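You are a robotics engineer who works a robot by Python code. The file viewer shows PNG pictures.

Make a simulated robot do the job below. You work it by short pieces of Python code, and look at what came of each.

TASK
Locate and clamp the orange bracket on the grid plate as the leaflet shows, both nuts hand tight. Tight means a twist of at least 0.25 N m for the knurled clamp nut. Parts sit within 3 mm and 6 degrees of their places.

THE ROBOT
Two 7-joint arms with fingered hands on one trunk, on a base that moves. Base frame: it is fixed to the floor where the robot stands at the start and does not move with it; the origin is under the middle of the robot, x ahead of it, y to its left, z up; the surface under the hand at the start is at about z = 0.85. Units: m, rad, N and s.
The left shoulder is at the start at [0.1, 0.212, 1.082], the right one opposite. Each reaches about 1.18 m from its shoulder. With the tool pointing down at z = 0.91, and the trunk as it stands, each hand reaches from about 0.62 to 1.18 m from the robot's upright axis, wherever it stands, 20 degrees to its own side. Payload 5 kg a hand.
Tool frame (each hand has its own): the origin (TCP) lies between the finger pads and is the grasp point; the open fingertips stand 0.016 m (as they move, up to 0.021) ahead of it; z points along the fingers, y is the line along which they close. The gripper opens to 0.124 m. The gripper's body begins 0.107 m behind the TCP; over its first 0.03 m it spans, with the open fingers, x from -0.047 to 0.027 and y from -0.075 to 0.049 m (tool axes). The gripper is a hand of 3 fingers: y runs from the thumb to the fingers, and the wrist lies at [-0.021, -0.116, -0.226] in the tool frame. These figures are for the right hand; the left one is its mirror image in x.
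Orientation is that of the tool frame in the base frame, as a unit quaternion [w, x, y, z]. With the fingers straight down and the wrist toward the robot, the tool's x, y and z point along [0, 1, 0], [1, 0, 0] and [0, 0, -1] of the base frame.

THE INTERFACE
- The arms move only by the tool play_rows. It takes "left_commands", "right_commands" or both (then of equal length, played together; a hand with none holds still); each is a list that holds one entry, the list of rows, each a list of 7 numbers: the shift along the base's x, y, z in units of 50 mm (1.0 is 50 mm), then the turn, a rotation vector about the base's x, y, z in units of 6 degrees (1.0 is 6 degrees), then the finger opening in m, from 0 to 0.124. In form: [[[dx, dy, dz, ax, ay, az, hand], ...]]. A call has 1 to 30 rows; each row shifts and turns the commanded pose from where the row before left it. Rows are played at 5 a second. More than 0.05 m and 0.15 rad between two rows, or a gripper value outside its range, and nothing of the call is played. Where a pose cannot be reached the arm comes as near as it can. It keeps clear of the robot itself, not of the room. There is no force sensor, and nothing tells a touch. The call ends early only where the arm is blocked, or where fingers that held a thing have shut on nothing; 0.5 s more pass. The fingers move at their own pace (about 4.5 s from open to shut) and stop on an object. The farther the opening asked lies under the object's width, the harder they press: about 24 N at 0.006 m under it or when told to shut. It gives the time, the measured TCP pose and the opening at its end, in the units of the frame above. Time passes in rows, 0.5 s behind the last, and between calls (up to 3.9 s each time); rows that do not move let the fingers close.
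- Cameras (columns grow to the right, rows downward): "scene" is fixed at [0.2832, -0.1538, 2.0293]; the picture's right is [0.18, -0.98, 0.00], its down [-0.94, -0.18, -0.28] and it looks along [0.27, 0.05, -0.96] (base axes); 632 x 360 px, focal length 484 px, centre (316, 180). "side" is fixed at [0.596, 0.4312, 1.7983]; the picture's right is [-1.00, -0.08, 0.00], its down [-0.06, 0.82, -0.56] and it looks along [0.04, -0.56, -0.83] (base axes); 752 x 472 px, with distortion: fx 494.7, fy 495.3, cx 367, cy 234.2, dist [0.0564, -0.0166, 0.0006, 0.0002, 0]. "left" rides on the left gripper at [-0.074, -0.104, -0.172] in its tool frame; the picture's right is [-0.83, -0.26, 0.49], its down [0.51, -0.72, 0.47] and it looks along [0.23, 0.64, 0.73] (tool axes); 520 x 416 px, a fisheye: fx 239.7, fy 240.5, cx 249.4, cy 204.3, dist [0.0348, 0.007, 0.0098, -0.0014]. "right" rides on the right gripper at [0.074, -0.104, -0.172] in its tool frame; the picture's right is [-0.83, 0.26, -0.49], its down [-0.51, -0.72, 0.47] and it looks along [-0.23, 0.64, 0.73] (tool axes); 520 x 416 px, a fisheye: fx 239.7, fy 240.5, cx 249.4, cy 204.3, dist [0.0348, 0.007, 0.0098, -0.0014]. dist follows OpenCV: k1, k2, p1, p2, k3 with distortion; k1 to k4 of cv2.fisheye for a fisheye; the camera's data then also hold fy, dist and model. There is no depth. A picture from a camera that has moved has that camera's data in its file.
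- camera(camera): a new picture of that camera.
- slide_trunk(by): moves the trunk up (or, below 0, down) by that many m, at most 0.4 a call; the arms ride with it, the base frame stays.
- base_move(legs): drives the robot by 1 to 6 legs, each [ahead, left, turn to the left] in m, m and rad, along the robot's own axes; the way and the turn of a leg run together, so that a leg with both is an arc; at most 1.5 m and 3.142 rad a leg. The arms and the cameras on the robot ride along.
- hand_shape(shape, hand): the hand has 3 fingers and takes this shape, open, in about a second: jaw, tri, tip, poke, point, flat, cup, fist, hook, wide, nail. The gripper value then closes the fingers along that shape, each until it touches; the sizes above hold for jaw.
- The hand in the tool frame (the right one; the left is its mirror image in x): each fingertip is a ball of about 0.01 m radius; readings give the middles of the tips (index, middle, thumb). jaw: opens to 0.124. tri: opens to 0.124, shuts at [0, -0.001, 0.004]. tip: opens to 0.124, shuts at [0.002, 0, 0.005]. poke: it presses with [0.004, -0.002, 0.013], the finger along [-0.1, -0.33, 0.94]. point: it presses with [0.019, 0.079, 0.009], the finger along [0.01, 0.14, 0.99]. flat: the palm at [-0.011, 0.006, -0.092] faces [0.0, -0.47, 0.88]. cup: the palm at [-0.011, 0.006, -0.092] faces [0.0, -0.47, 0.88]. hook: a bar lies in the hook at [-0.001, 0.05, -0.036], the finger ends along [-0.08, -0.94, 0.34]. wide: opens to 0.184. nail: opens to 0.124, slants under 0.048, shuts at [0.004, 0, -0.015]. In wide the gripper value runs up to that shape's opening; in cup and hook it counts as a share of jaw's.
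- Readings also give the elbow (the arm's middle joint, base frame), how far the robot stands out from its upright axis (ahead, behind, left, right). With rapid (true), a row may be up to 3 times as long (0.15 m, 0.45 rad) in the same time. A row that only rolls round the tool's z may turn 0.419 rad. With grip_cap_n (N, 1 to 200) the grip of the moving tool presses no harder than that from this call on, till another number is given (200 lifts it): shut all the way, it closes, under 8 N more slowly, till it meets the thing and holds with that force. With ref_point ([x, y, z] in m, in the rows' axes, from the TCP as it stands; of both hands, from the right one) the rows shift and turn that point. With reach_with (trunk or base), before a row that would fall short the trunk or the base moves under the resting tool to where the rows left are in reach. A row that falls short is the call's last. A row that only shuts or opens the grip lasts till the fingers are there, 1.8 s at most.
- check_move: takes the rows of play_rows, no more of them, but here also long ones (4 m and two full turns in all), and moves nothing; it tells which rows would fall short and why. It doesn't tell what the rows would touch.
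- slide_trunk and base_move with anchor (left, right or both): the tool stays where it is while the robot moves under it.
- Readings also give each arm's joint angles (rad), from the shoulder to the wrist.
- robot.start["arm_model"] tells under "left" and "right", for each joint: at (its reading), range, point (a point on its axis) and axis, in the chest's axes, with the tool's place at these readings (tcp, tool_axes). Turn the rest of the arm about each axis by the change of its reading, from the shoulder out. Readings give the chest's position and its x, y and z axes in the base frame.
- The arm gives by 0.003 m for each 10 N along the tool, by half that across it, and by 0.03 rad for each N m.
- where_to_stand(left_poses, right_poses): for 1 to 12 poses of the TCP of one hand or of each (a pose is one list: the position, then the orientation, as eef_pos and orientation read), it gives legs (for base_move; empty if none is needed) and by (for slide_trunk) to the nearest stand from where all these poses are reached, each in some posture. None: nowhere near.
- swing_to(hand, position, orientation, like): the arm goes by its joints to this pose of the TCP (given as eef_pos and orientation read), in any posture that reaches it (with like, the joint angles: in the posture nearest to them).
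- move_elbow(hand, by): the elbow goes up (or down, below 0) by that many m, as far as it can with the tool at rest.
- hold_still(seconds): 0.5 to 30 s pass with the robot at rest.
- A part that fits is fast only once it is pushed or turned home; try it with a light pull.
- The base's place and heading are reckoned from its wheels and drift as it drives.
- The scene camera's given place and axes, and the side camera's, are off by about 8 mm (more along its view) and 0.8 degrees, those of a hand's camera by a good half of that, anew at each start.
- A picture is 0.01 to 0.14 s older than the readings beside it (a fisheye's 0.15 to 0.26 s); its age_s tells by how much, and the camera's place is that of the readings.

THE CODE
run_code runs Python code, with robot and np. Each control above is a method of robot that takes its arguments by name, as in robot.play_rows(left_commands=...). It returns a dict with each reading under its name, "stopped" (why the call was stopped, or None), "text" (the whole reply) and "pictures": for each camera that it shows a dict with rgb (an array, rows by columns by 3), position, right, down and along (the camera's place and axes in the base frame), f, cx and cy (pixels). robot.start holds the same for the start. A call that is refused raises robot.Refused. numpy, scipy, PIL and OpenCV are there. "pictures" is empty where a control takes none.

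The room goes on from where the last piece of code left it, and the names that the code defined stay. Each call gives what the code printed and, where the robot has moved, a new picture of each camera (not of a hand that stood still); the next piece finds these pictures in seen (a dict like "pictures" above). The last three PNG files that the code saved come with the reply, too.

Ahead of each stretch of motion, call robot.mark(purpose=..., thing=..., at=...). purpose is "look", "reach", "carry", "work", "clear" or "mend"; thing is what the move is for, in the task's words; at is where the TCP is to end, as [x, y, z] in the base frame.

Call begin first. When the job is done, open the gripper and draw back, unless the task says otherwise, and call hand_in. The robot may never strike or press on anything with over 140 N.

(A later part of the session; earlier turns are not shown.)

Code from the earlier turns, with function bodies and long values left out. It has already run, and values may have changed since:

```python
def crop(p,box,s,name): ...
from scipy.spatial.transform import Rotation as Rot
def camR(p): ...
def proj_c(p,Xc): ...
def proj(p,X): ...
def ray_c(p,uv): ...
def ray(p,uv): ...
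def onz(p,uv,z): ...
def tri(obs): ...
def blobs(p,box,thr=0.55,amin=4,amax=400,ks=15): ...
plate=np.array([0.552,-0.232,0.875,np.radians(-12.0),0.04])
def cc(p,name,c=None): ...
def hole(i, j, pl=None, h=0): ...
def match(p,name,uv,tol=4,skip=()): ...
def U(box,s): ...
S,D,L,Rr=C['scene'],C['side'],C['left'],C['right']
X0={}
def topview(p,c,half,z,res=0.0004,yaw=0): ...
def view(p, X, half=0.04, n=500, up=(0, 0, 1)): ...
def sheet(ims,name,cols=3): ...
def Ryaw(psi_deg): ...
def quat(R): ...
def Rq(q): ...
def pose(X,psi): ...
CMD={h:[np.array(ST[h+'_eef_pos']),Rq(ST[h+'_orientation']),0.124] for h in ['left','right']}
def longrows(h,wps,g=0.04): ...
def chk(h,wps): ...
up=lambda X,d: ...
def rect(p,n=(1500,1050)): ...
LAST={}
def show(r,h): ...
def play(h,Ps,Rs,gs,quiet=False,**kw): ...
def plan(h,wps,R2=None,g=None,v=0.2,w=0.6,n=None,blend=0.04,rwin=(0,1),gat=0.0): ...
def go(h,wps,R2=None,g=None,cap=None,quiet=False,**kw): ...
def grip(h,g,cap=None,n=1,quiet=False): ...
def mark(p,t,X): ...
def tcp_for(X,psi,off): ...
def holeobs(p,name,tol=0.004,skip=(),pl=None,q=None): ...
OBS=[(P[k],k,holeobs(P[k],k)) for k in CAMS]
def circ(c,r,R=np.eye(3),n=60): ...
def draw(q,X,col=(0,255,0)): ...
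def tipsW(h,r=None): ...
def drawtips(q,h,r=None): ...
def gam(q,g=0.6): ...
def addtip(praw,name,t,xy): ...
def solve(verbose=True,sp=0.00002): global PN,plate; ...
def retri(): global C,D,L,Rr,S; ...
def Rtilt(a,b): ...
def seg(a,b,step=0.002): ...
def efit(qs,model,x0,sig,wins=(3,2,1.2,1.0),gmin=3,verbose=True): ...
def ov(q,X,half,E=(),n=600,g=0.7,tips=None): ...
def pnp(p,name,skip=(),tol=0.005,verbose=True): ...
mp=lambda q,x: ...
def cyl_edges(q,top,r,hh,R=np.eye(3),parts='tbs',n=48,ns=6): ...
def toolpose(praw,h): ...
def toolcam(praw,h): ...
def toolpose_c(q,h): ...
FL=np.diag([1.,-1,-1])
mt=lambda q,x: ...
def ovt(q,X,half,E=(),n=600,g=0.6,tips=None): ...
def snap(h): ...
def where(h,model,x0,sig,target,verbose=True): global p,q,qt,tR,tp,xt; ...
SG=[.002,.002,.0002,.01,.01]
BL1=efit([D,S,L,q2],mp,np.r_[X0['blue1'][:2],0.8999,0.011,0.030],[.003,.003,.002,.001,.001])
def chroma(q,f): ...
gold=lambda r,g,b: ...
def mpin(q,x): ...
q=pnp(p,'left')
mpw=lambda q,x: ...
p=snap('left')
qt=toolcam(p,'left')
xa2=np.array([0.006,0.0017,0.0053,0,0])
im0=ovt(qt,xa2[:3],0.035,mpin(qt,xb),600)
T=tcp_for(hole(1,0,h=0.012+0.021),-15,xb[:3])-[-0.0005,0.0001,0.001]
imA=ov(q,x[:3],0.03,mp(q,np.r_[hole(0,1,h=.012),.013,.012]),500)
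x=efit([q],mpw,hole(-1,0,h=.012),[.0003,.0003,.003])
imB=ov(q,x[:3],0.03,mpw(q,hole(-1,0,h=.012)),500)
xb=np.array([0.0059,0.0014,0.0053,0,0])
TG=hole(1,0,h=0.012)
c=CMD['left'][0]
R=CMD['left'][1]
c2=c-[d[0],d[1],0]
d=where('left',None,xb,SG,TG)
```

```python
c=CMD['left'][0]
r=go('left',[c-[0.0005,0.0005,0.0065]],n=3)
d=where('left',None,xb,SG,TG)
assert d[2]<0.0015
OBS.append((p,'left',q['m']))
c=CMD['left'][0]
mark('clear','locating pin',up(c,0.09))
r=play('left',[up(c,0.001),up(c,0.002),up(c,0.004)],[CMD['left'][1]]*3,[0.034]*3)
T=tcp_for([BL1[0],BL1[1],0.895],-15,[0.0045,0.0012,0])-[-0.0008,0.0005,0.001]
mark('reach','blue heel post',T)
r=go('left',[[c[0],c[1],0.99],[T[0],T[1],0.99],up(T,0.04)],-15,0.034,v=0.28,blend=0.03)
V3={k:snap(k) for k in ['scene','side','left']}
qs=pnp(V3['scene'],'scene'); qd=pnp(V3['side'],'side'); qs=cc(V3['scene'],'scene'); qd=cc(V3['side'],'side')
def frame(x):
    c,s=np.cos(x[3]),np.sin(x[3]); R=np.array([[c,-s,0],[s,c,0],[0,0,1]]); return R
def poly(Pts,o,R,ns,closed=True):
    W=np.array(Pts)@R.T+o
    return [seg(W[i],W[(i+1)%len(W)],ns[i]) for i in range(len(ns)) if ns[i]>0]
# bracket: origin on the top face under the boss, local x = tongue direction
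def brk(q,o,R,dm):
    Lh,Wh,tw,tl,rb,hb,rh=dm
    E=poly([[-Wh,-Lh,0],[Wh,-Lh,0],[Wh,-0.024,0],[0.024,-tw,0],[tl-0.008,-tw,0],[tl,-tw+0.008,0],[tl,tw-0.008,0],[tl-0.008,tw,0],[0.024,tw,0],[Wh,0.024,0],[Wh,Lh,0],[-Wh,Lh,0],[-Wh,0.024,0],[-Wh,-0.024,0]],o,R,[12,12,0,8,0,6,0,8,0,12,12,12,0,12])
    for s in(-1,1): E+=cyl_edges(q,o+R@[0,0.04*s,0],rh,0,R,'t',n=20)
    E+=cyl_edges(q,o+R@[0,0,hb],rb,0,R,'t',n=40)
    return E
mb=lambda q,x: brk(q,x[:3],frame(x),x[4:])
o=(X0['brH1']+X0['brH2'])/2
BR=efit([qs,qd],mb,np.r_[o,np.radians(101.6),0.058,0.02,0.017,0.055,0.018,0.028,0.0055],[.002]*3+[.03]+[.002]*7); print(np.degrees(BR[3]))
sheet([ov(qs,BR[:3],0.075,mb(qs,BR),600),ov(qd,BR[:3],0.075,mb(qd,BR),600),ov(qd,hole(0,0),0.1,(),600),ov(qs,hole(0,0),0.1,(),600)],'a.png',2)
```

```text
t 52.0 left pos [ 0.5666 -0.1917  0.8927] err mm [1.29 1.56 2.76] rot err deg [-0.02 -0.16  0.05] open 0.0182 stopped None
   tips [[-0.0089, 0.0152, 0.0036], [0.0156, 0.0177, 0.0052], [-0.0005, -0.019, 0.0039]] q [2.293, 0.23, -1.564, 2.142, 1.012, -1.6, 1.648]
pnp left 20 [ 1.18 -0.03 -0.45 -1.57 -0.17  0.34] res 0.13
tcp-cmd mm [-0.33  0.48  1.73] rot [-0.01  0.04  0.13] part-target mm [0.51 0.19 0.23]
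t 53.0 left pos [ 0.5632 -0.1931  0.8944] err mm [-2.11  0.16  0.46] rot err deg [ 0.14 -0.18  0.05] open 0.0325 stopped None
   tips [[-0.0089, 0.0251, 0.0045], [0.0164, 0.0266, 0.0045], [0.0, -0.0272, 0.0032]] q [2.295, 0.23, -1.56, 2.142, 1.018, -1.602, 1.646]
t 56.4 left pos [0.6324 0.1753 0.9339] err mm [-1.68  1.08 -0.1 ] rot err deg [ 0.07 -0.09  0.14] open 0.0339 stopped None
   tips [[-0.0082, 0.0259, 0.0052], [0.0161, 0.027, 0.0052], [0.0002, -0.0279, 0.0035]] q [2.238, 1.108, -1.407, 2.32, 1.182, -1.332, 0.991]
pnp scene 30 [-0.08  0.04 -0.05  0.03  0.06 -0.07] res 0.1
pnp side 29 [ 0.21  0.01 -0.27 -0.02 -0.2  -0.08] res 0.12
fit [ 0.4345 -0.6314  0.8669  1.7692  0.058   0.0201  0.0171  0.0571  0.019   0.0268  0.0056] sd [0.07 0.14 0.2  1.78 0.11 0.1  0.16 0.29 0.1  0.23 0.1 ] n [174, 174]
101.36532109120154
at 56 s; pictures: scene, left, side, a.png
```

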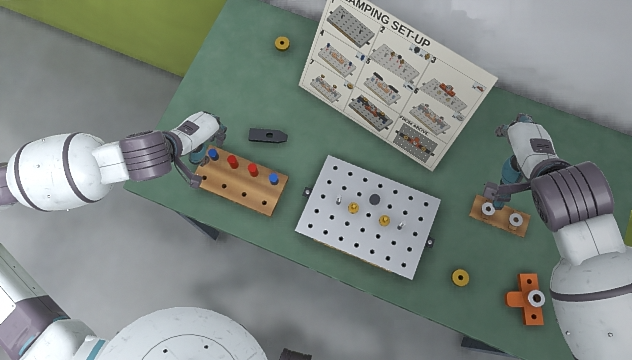

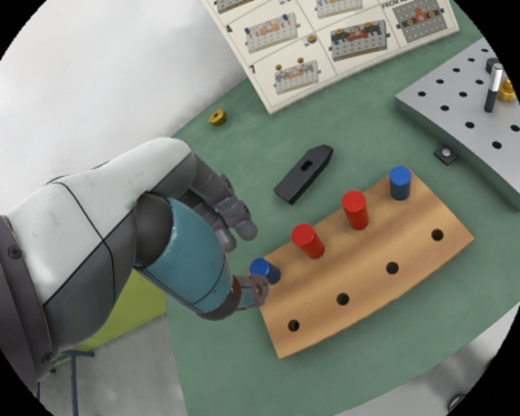

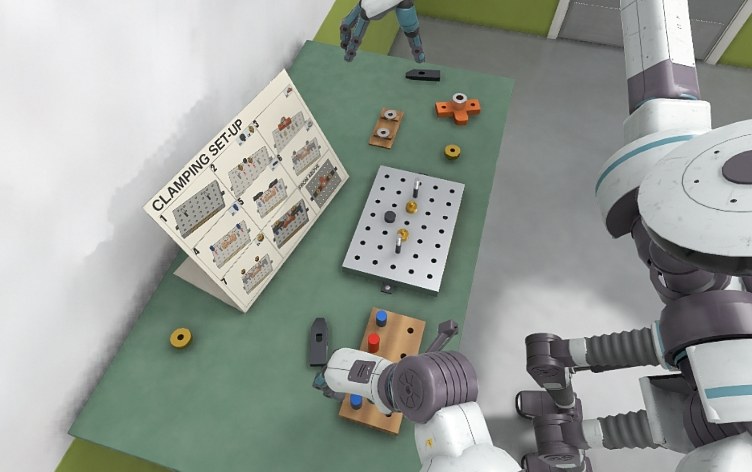

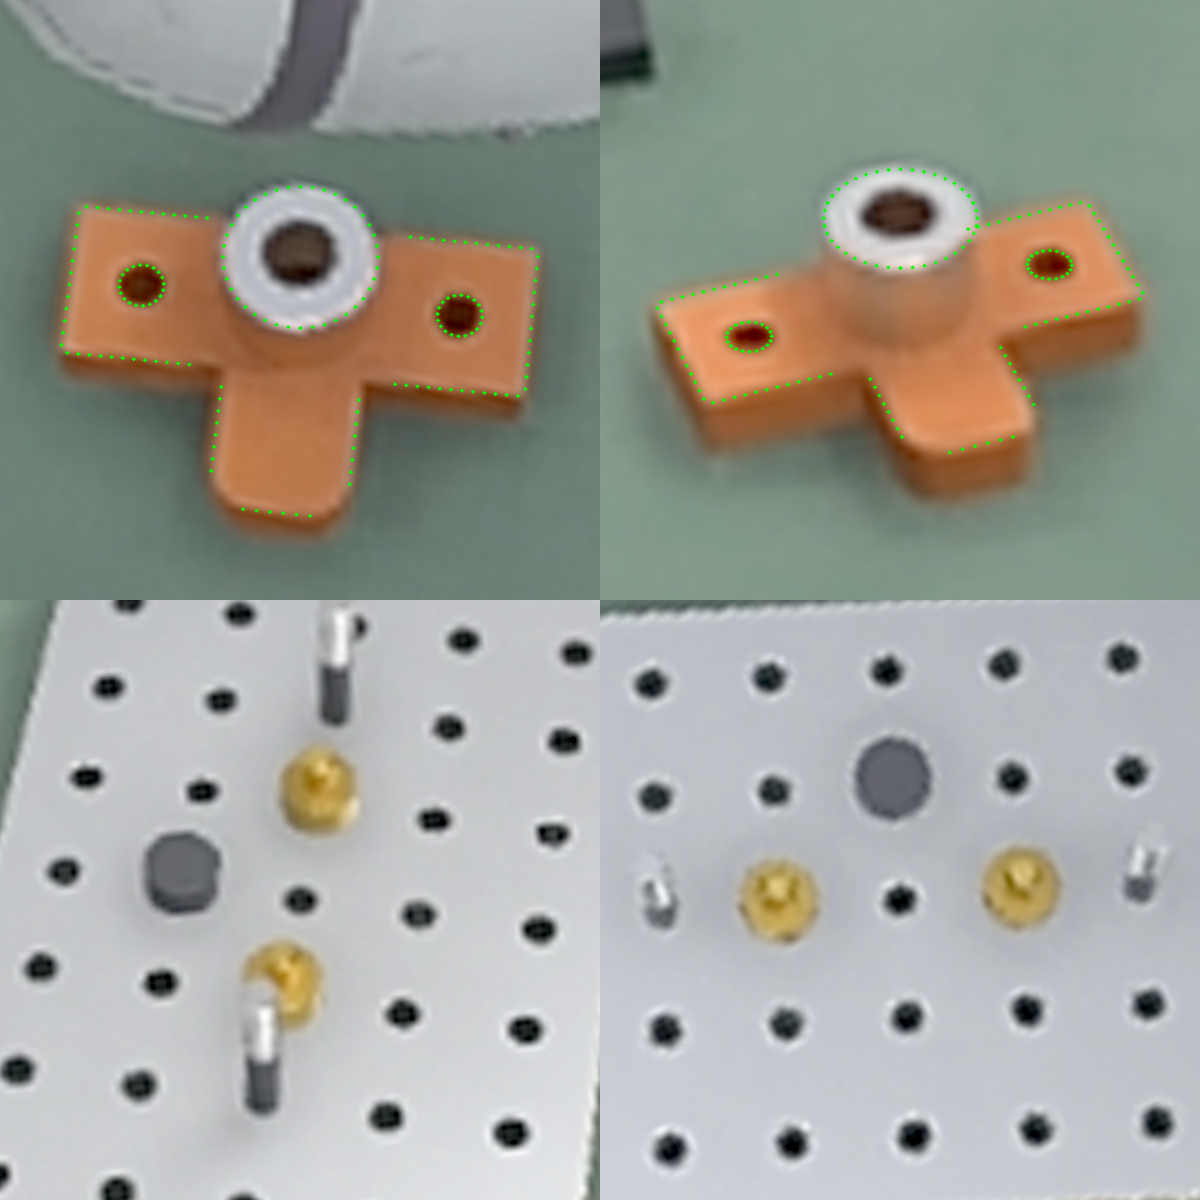

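```python
for pp in [10,15,20,30]:
    g_=pp+113.4; print(pp)
    chk('right',[(up(BR[:3],.1),g_),(up(BR[:3],.018),g_),(up(BR[:3],.13),g_),(hole(0,0,h=.13),pp),(hole(0,0,h=.043),pp)])
chk('right',[(up(X0['strap2hole'],.1),93),(X0['strap2hole'],93),(up(X0['strap2hole'],.12),93),(hole(-2,0,h=.1),168),(hole(-2,0,h=.04),168)])
```

```text
10
right every row is in reach
right fingertips at the last pose, as now bent (base frame): [[0.628, -0.206, 0.914], [0.633, -0.23, 0.913], [0.489, -0.24, 0.915]]
15
right every row is in reach
right fingertips at the last pose, as now bent (base frame): [[0.626, -0.2, 0.914], [0.633, -0.224, 0.913], [0.49, -0.246, 0.915]]
20
right every row is in reach
right fingertips at the last pose, as now bent (base frame): [[0.623, -0.194, 0.914], [0.633, -0.217, 0.913], [0.492, -0.252, 0.915]]
30
right every row is in reach
right fingertips at the last pose, as now bent (base frame): [[0.617, -0.184, 0.914], [0.63, -0.205, 0.913], [0.497, -0.263, 0.915]]
right every row is in reach
right fingertips at the last pose, as now bent (base frame): [[0.472, -0.299, 0.911], [0.476, -0.275, 0.91], [0.613, -0.32, 0.913]]
at 56 s; pictures: scene, side
```

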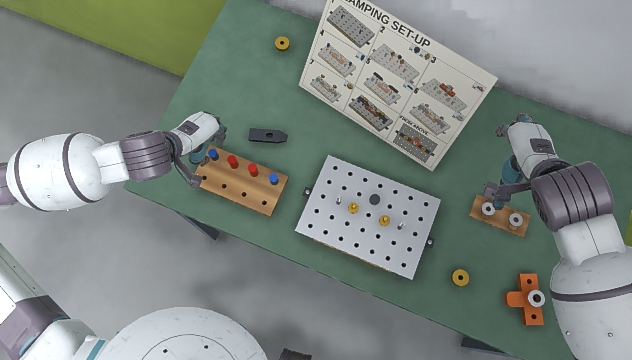

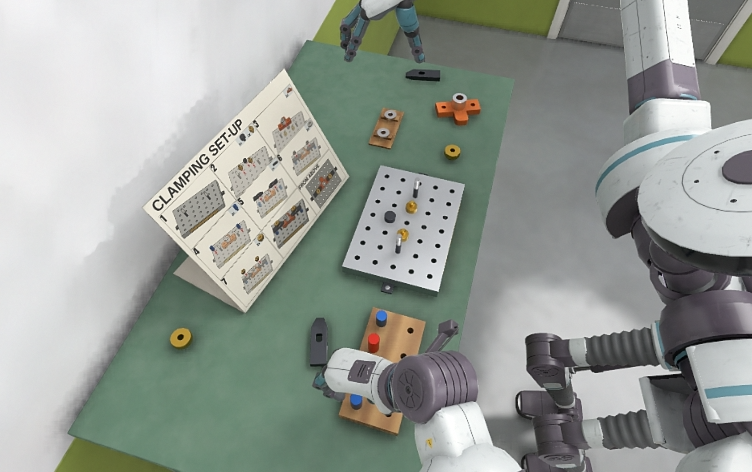

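```python
OFFR=np.array([-0.0045,0.001,0])
T=tcp_for([BR[0],BR[1],0.887],125.4,OFFR)
mark('reach','orange bracket',T)
r=go('right',[up(T,0.12),up(T,0.045)],125.4,0.054,n=20,blend=0.1,rwin=(0,0.95))
V4={k:snap(k) for k in ['scene','side','right']}
m=holeobs(V4['right'],'right',0.008); print(len(m))
if len(m)>5: OBS.append((V4['right'],'right',m)); solve(); retri()
q=pnp(V4['right'],'right'); qs=cc(V3['scene'],'scene'); qd=cc(V3['side'],'side')
BR=efit([qs,qd,q],mb,BR,[.002]*3+[.03]+[.002]*7); print(np.degrees(BR[3]))
tp,tR=toolpose_c(q,'right'); print('tcp-cmd',tp-CMD['right'][0],'in tool',tR.T@(BR[:3]-tp))
sheet([ov(q,BR[:3],0.075,mb(q,BR),700,tips='right'),ov(cc(V4['side'],'side'),up(BR[:3],.03),0.075,(),700,tips='right')],'a.png',2)
```

```text
t 62.2 right pos [ 0.4322 -0.6358  0.9313] err mm [ 0.74 -0.97 -0.7 ] rot err deg [ 0.11  0.03 -0.12] open 0.0535 stopped None
   tips [[0.0083, 0.0352, 0.0054], [-0.0145, 0.0373, 0.0044], [-0.0001, -0.0376, 0.0046]] q [1.375, 1.758, -0.724, 1.703, 2.269, -1.929, -2.073]
0
few holes 0
fit [ 0.4343 -0.6317  0.8665  1.77    0.0582  0.02    0.0173  0.0566  0.0189  0.0271  0.0055] sd [0.05 0.05 0.09 1.26 0.09 0.06 0.11 0.2  0.07 0.16 0.07] n [174, 173, 130]
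101.41529090379399
tcp-cmd [ 0.0008 -0.0007 -0.0005] in tool [-0.0039  0.0019  0.065 ]
at 62 s; pictures: scene, right, side, a.png
```

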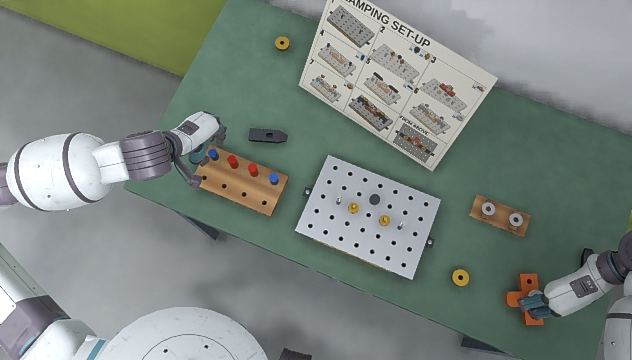

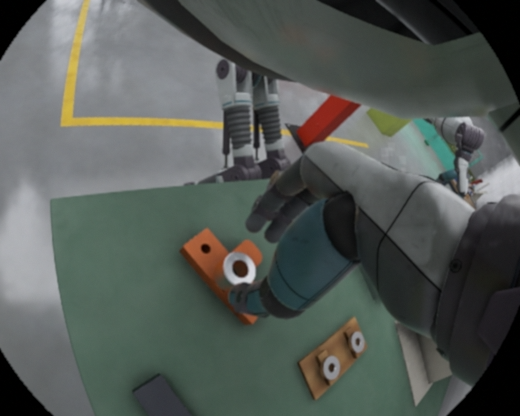

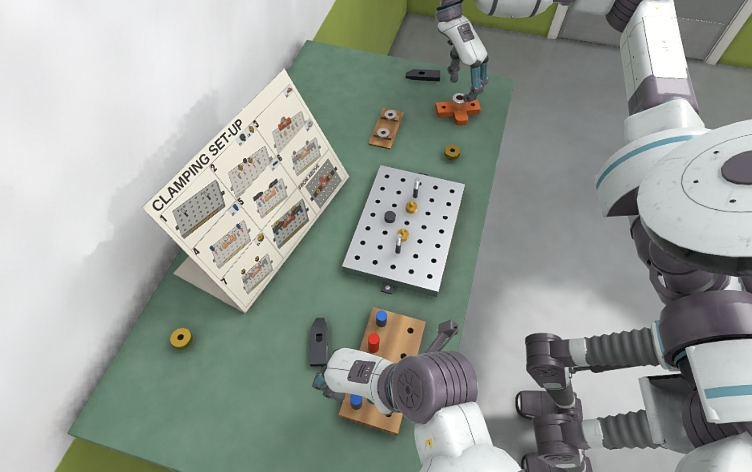

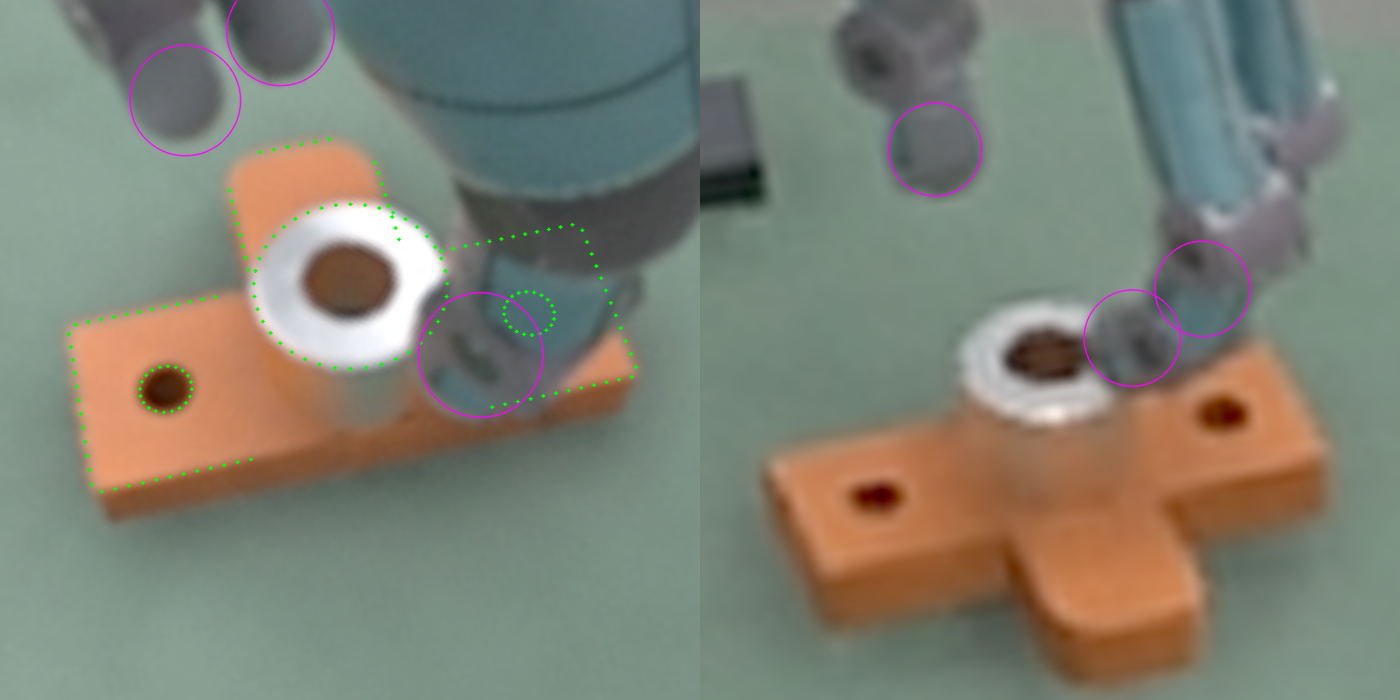

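```python
r=go('right',[up(T,-0.0005)],n=5)
r=grip('right',0.022,cap=30,n=4)
DM=BR[4:].copy()
def Rb(x): return Rot.from_rotvec([x[4],x[5],0]).as_matrix()@Rot.from_rotvec([0,0,x[3]]).as_matrix()@FL
def mbt(q,x):
    R=Rb(x); E=brk(q,x[:3],R,DM)
    E+=cyl_edges(q,x[:3]+R@[0,0,DM[5]],0.009,0,R,'t',n=24)
    E+=poly([[-DM[1],DM[0],-0.017],[-DM[1],0,-0.017]],x[:3],R,[14])
    return E
Rw=CMD['right'][1].T@frame(BR); a0=np.arctan2(Rw[1,0],Rw[0,0])
p=snap('right'); qt=toolcam(p,'right')
xbr=efit([qt],mbt,[-0.0045,0.0015,0.0205,a0,0,0],[.002,.002,.002,.02,.005,.005]); im0=ovt(qt,[-0.0045,0.0015,0.0205],0.07,mbt(qt,xbr),700)
mark('carry','orange bracket',hole(0,0,h=0.05))
r=go('right',[up(T,0.04)],n=6)
p=snap('right'); qt=toolcam(p,'right')
xbr2=efit([qt],mbt,xbr,[.002,.002,.002,.05,.05,.05])
sheet([im0,ovt(qt,[-0.0045,0.0015,0.0205],0.07,mbt(qt,xbr2),700)],'a.png',2)
```

```text
t 63.6 right pos [ 0.4316 -0.635   0.8856] err mm [ 0.14 -0.17 -0.9 ] rot err deg [ 0.22  0.07 -0.12] open 0.0535 stopped None
   tips [[0.0083, 0.0352, 0.0054], [-0.0145, 0.0373, 0.0044], [-0.0001, -0.0376, 0.0046]] q [1.342, 1.761, -0.794, 1.716, 2.244, -1.841, -2.129]
t 65.1 right pos [ 0.4313 -0.635   0.8861] err mm [-0.16 -0.17 -0.4 ] rot err deg [ 0.22  0.07 -0.12] open 0.028 stopped None
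   tips [[0.0084, 0.0221, 0.0056], [-0.0163, 0.0251, 0.0049], [0.0015, -0.0248, 0.0033]] q [1.344, 1.763, -0.792, 1.716, 2.244, -1.841, -2.129]
fit [-0.0056  0.003   0.0181  1.9899  0.0038 -0.0038] sd [0.1  0.2  0.31 2.32 2.91 2.76] n [139]
t 66.8 right pos [ 0.4316 -0.6359  0.9285] err mm [ 0.14 -1.07  1.5 ] rot err deg [ 0.11  0.03 -0.12] open 0.0289 stopped None
   tips [[0.0088, 0.0209, 0.0035], [-0.0163, 0.0251, 0.0049], [0.0007, -0.0226, 0.0028]] q [1.361, 1.761, -0.724, 1.707, 2.267, -1.916, -2.08]
fit [-0.0061  0.0028  0.0184  1.9751  0.0231  0.0241] sd [0.1  0.19 0.31 2.73 3.58 3.64] n [138]
at 67 s; pictures: scene, right, side, a.png
```

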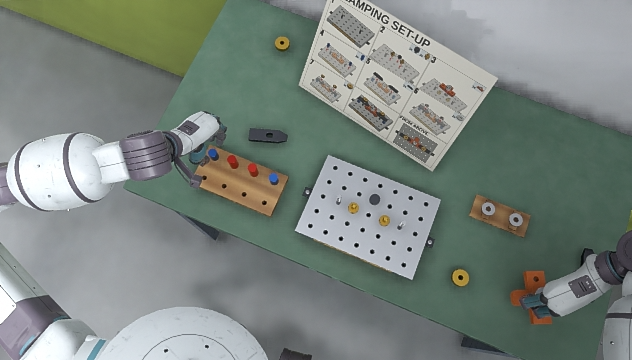

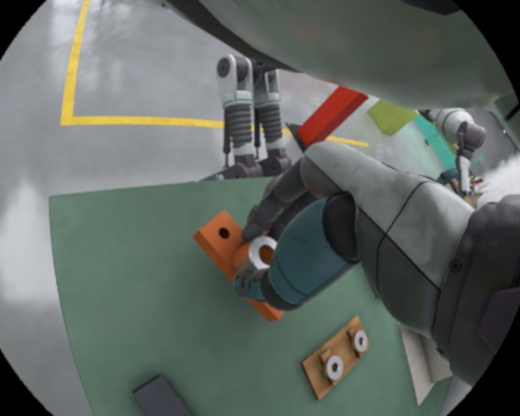

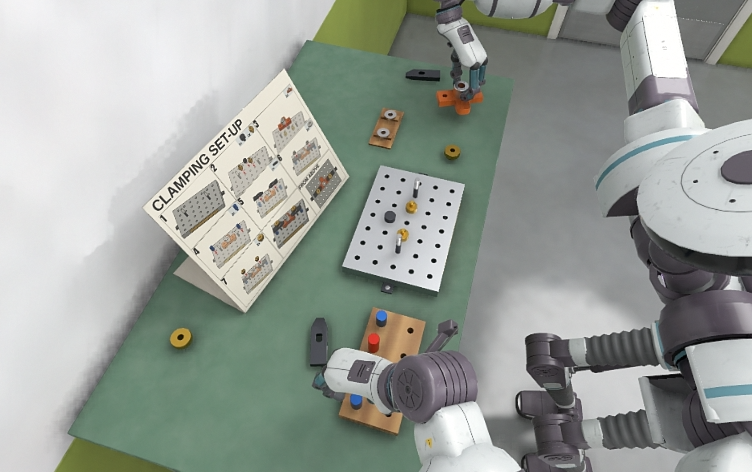

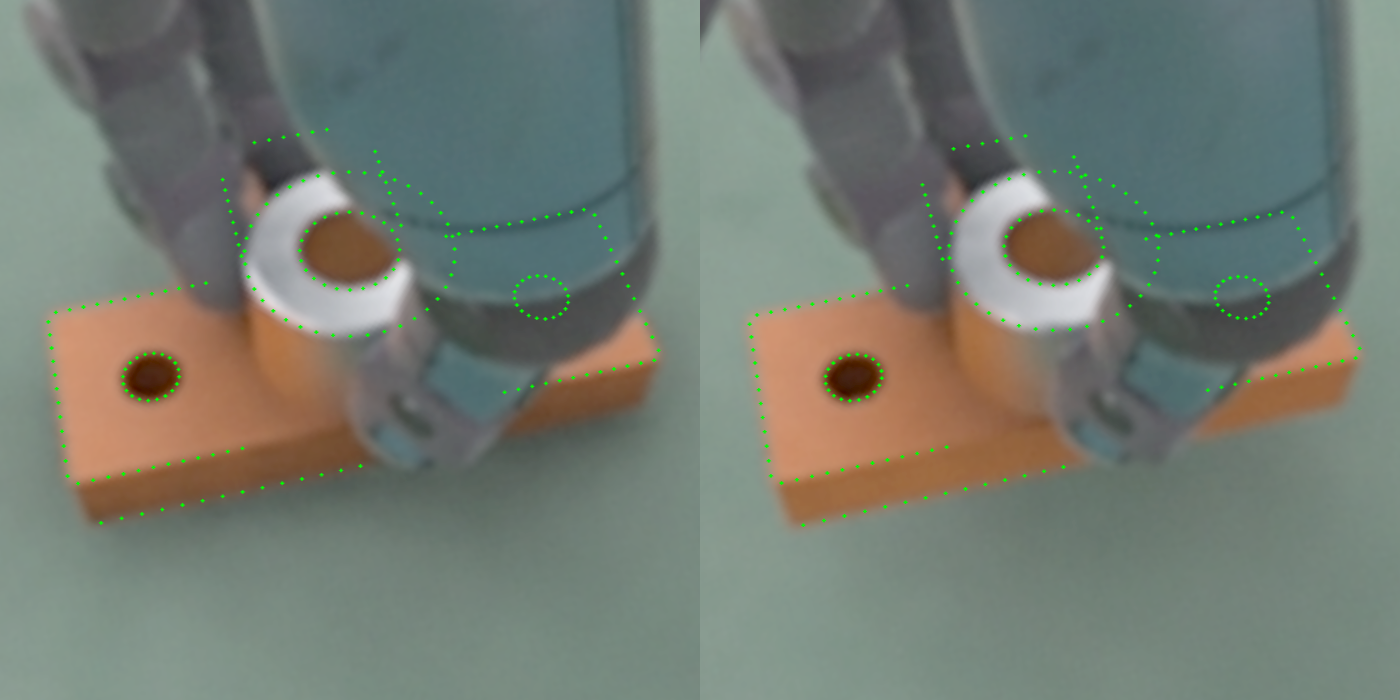

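```python
Rpl=frame(plate)
Rt=Rpl@Rb(np.r_[xbr2[:4],0.02,0.022]).T
T=hole(0,0,h=0.055)-Rt@xbr2[:3]
c=CMD['right'][0]
r=go('right',[[c[0],c[1],1.0],[T[0],T[1],1.0],T],Rt,v=0.2,w=0.6,rwin=(0.03,0.84),blend=0.03,n=28)
V5={k:snap(k) for k in ['scene','side','right']}
m=holeobs(V5['right'],'right',0.008); print(len(m))
OBS.append((V5['right'],'right',m)); solve(); retri()
q=pnp(V5['right'],'right'); qs=cc(V5['scene'],'scene'); qd=cc(V5['side'],'side')
def Rw_(x): return Rot.from_rotvec([x[4],x[5],0]).as_matrix()@frame(x)
def mbw(q,x):
    R=Rw_(x); dm=x[6:13] if len(x)>6 else DM; th=x[13] if len(x)>6 else BTH
    E=brk(q,x[:3],R,dm)
    E+=cyl_edges(q,x[:3]+R@[0,0,dm[5]],0.009,0,R,'t',n=24)
    if q['name']=='right': E+=poly([[-dm[1],dm[0],-th],[-dm[1],-dm[0],-th]],x[:3],R,[24])
    if q['name']=='side': E+=poly([[-dm[1],dm[0],-th],[dm[1],dm[0],-th]],x[:3],R,[12])
    return E
x=efit([q,qd,qs],mbw,np.r_[hole(0,0,h=0.055),plate[3],0,0,DM,0.017],[.003]*3+[.05]*3+[.0005]*8)
print((x[:3]-hole(0,0,h=.03))*1e3,np.degrees([x[3]-plate[3],x[4],x[5]]))
sheet([ov(qq,x[:3],0.075,mbw(qq,x),600) for qq in (q,qd,qs)],'a.png',2)
```

```text
t 72.7 right pos [ 0.5563 -0.2209  0.9475] err mm [1.67 0.08 0.19] rot err deg [ 0.01 -0.03  0.03] open 0.0287 stopped None
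   tips [[0.0088, 0.0209, 0.0035], [-0.0154, 0.0253, 0.0041], [0.0009, -0.0247, 0.0034]] q [0.405, 2.278, 0.291, 2.508, 1.236, -0.71, 1.326]
18
plate [ 0.559  -0.2266  0.8743 -0.2105  0.04  ] -12.061984797512073 sd mm [0.5013 0.4416 0.6903 1.2558 0.0184] cost 50.47808670445302
scene [-1.7217 -1.3215  4.1946  6.1561 -2.5283 -3.4816]
side [-1.645  -0.1375  8.9075 -5.7264  0.854  -3.6517]
left [ 0.0857 -3.2842  5.137  -4.9126  4.752   9.2632]
right [-1.759  -3.9853 -5.4797  4.6656  3.9916  3.6406]
  pn left [ 0.72  0.05  0.65 -0.04 -0.04  1.3 ]
  pn right [-0.02 -0.31  0.43  1.72 -0.31  0.34]
  pn left [-1.38  0.13 -0.36  1.45  0.74 -0.32]
  pn left [-0.1   0.85  0.04 -1.32  0.79  0.47]
  pn left [ 0.29 -0.79  0.08 -0.72 -0.19 -0.42]
  pn left [ 0.81 -0.01 -0.28 -1.32  0.25  0.16]
  pn right [ 0.26  0.1  -0.57 -0.92  1.93  0.3 ]
pnp right 19 [ 0.28  0.16 -0.57 -0.71  1.84  0.35] res 0.2
fit [ 0.559  -0.2271  0.9302 -0.2239 -0.0062 -0.0063  0.0577  0.0201  0.0171  0.0563  0.0189  0.0276  0.0057  0.0169] sd [0.09 0.07 0.15 1.82 2.89 4.17 0.09 0.08 0.26 0.27 0.1  0.2  0.07 0.24] n [146, 178, 118]
[-0.0681 -0.561  25.837 ] [-0.7678 -0.3554 -0.3588]
at 73 s; pictures: scene, right, side, a.png
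```

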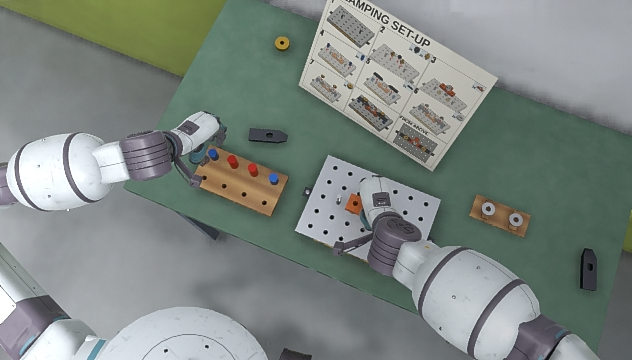

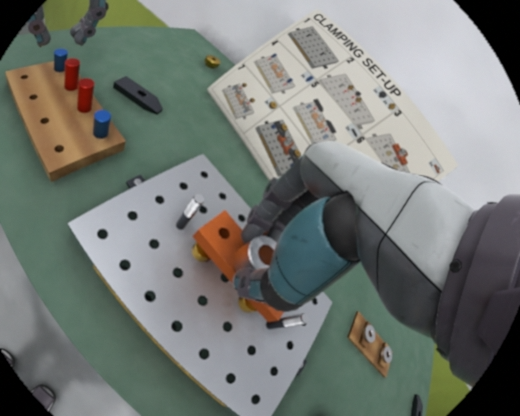

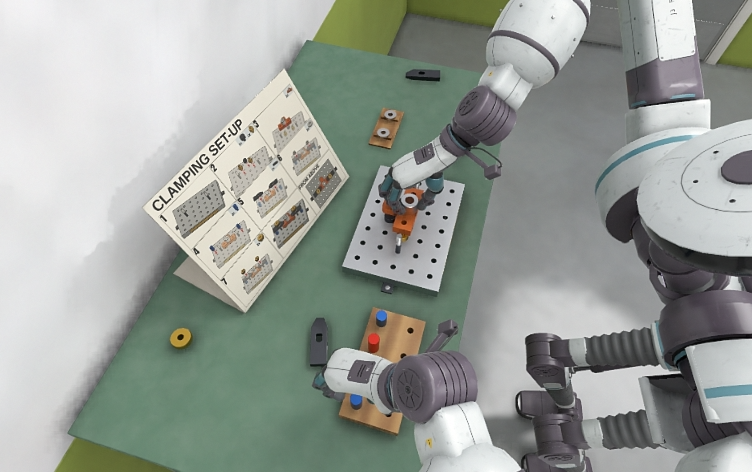

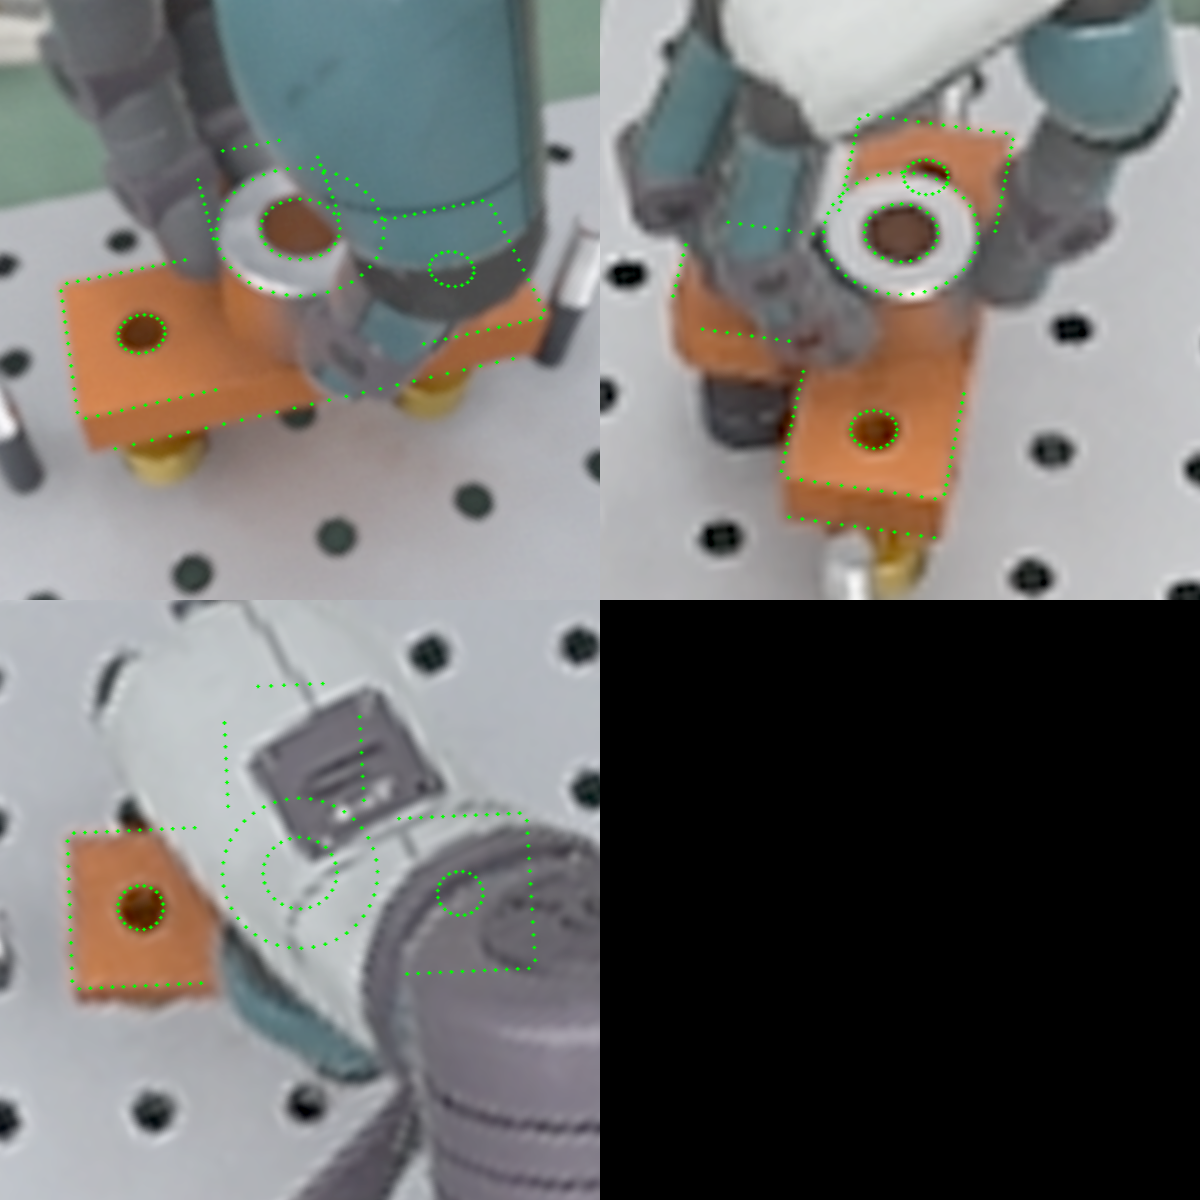

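```python
DM=x[6:13].copy(); BTH=x[13]; xw=x[:6].copy()
def fixpose(h,Xp,Rp,Xt,Rtg):
    dR=Rtg@Rp.T; return Xt+dR@(CMD[h][0]-Xp),dR@CMD[h][1]
def look3(h):
    global q,qs,qd,p,qt
    p=snap(h); q=pnp(p,h); qt=toolcam(p,h); qs=cc(snap('scene'),'scene'); qd=cc(snap('side'),'side'); return [q,qd,qs]
def brmeas(z):
    x=efit(look3('right'),mbw,np.r_[hole(0,0,h=z),plate[3],0,0],[.003]*3+[.05]*3,verbose=False)
    print('bracket',((x[:3]-hole(0,0,h=.03))*1e3).round(2),np.degrees([x[3]-plate[3],x[4],x[5]]).round(2)); return x
Tn,Rn=fixpose('right',xw[:3],Rw_(xw),hole(0,0,h=0.047)+[0.0001,0.0001,0],frame(plate))
r=go('right',[Tn],Rn,n=3)
xw=brmeas(0.047)
if np.linalg.norm(xw[:2]-hole(0,0)[:2])<0.0012 and not r['stopped']:
    Tn,Rn=fixpose('right',xw[:3],Rw_(xw),hole(0,0,h=0.037),frame(plate))
    r=go('right',[up(Tn,0.008),Tn],Rn,n=4,blend=0.001,rwin=(0,0.25))
    xw=brmeas(0.037)
sheet([ov(qq,xw[:3],0.075,mbw(qq,xw),600) for qq in (q,qd)],'a.png',2)
```

```text
t 73.8 right pos [ 0.5561 -0.2208  0.9397] err mm [ 1.28 -0.31  1.17] rot err deg [-0.02 -0.36 -0.25] open 0.0287 stopped None
   tips [[0.0088, 0.0209, 0.0035], [-0.0154, 0.0253, 0.0041], [0.0009, -0.0247, 0.0034]] q [0.386, 2.265, 0.288, 2.512, 1.203, -0.705, 1.337]
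pnp right 18 [ 0.61  0.83  1.12  0.37  0.64 -0.86] res 0.15
bracket [-0.39 -0.52 15.99] [-0.16 -0.09 -0.4 ]
t 75.0 right pos [ 0.5559 -0.2198  0.9302] err mm [0.58 0.2  0.62] rot err deg [-0.19 -0.11  0.15] open 0.0287 stopped None
   tips [[0.0088, 0.0209, 0.0035], [-0.0154, 0.0253, 0.0041], [0.0009, -0.0247, 0.0034]] q [0.36, 2.264, 0.29, 2.51, 1.185, -0.7, 1.339]
pnp right 19 [-0.39  1.62  0.71  0.64  1.2   1.04] res 0.17
bracket [-0.42  0.64  6.8 ] [-0.05 -0.51 -0.02]
at 75 s; pictures: scene, right, side, a.png
```

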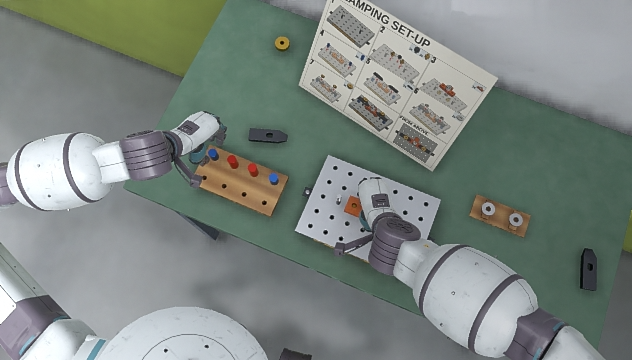

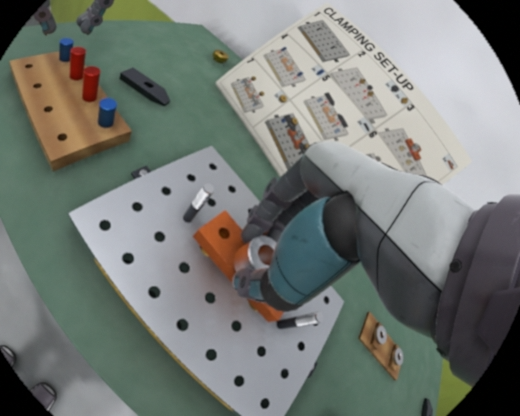

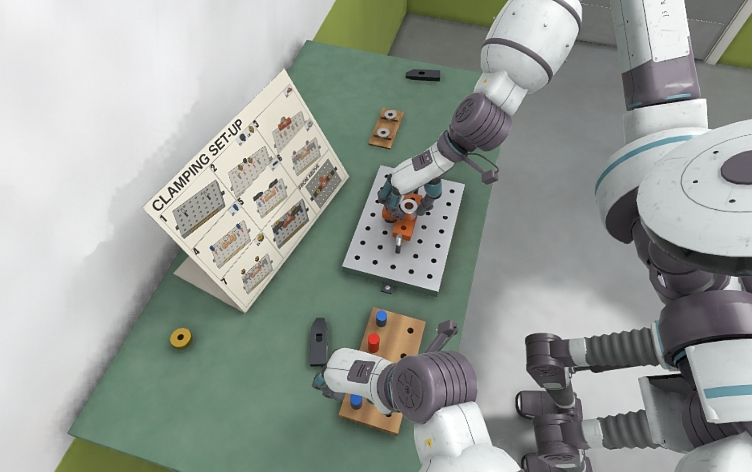

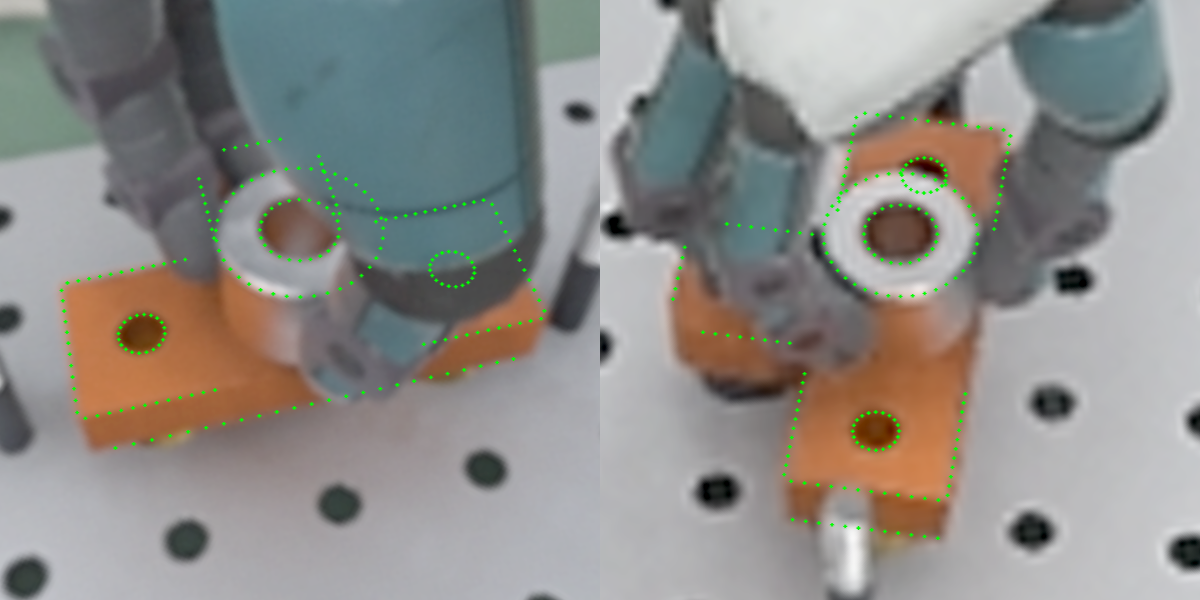

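```python
r=go('right',[CMD['right'][0]+[0.0002,-0.0003,-0.0095]],n=4)
xw=brmeas(0.030)
imA=ov(q,xw[:3],0.075,mbw(q,xw),500)
# strap: origin at the slot's centre on the top face, local x = nose direction
def strap(q,o,R,dm,bottom=True):
    back,nose,w,tn,wn,sl,sw,th=dm
    Pn=[[-back,-w,0],[tn,-w,0],[nose,-wn,0],[nose,wn,0],[tn,w,0],[-back,w,0]]
    E=poly(Pn,o,R,[24,6,5,6,24,10])
    E+=poly([[-sl,-sw,0],[sl,-sw,0],[sl,sw,0],[-sl,sw,0]],o,R,[6,4,6,4])
    return E
ms=lambda q,x: strap(q,x[:3],frame(x),np.r_[x[4:11],0.012])
sd0=[0.052,0.046,0.016,0.026,0.008,0.009,0.0065]
q3l=pnp(V3['left'],'left')
SL=efit([qs,qd,q3l,L],ms,np.r_[X0['strap1hole'][:2],0.862,np.radians(-83.7),sd0],[.002]*3+[.05]+[.002]*7); print(np.degrees(SL[3]))
SR=efit([qs,qd,Rr],ms,np.r_[X0['strap2hole'][:2],0.862,np.radians(8),SL[4:]],[.003]*3+[.1]+[.0002]*7,wins=(4,3,2,1.2,1)); print(np.degrees(SR[3]))
sheet([imA]+[ov(qq,SL[:3],0.065,ms(qq,SL),500) for qq in (q3l,qs)]+[ov(qq,SR[:3],0.065,ms(qq,SR),500) for qq in (qs,qd,Rr)],'a.png',3)
```

```text
t 76.0 right pos [ 0.5576 -0.2196  0.9238] err mm [2.08 0.7  3.72] rot err deg [-0.26 -0.2   0.15] open 0.0291 stopped None
   tips [[0.0088, 0.0209, 0.0035], [-0.0151, 0.0243, 0.0043], [0.0009, -0.0247, 0.0034]] q [0.34, 2.258, 0.293, 2.51, 1.155, -0.703, 1.356]
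pnp right 19 [-0.64  0.45  0.11  0.06 -0.33  1.04] res 0.17
bracket [0.08 0.45 2.1 ] [ 0.12 -0.41 -0.05]
pnp left 10 [-0.71  0.17  0.46  0.46 -0.1   0.56] res 0.07
fit [ 0.722   0.0568  0.8615 -1.4673  0.0531  0.0426  0.0162  0.0241  0.0069  0.0083  0.006 ] sd [0.12 0.19 0.2  2.59 0.24 0.29 0.06 0.58 0.39 0.19 0.14] n [89, 84, 75, 86]
-84.06805121597147
fit [ 0.5358 -0.7653  0.8622  0.0184  0.0531  0.0427  0.0162  0.0241  0.0068  0.0083  0.0059] sd [0.17 0.23 0.28 3.61 0.17 0.19 0.08 0.19 0.2  0.15 0.15] n [87, 91, 90]
1.052109777790224
at 76 s; pictures: scene, right, side, a.png
```

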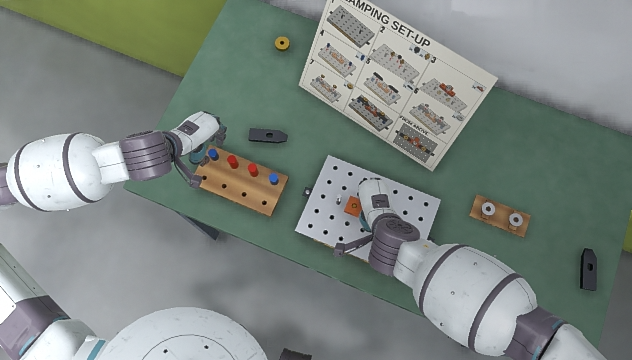

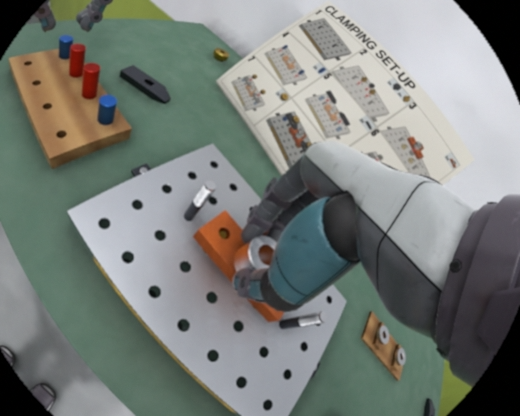

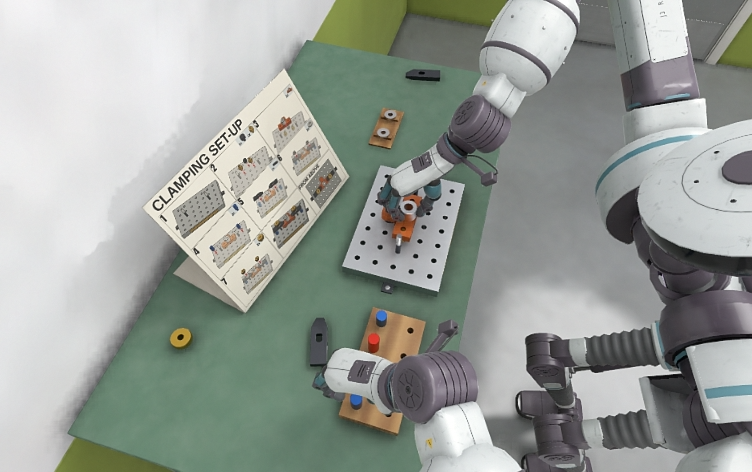

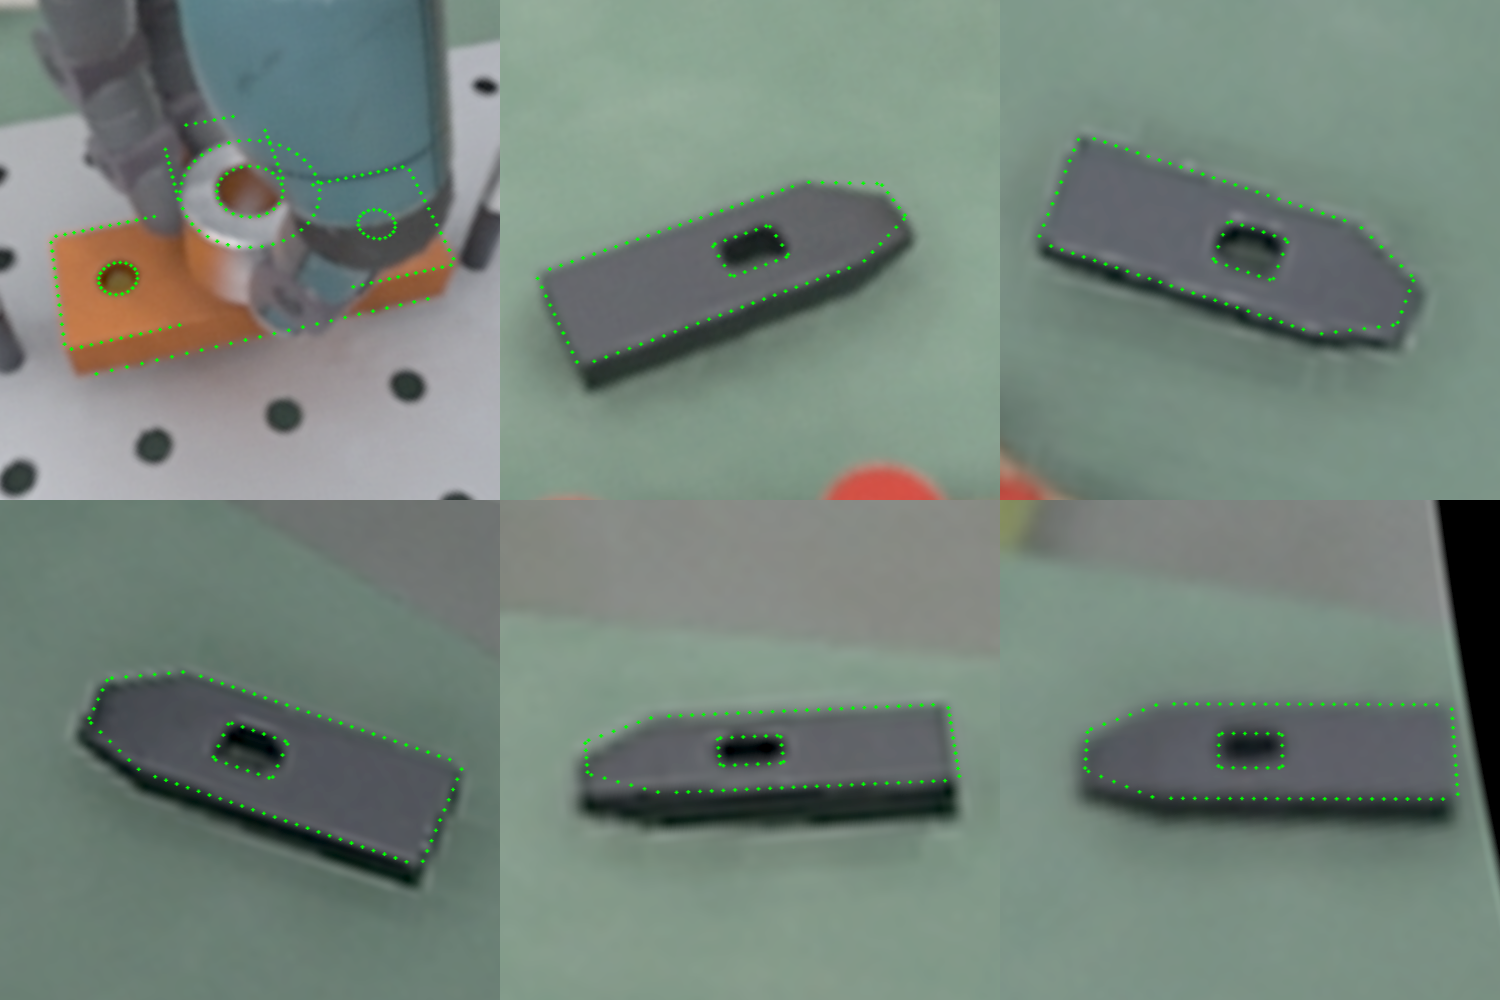

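```python
tp,tR=toolpose_c(q,'right'); print('tcp-cmd',tp-CMD['right'][0])
mark('clear','orange bracket',up(CMD['right'][0],0.08))
r=grip('right',0.052,n=3)
xw=brmeas(0.030); tp,tR=toolpose_c(q,'right'); print('tcp-cmd',tp-CMD['right'][0])
sheet([ov(qq,xw[:3],0.075,mbw(qq,xw),600) for qq in (q,qd)],'a.png',2)
```

```text
tcp-cmd [ 0.002  -0.0008  0.0022]
t 77.8 right pos [ 0.5575 -0.2201  0.9215] err mm [1.98 0.2  1.42] rot err deg [-0.15 -0.43  0.16] open 0.0511 stopped None
   tips [[0.0076, 0.0368, 0.005], [-0.0165, 0.0358, 0.0047], [0.0003, -0.0362, 0.0039]] q [0.335, 2.257, 0.295, 2.513, 1.143, -0.707, 1.365]
pnp right 18 [-0.7   1.97  2.2  -0.14 -0.13  1.07] res 0.11
bracket [-0.3   0.54  2.12] [-0.32 -0.29  0.26]
tcp-cmd [ 0.002  -0.0006 -0.0007]
at 78 s; pictures: scene, right, side, a.png
```

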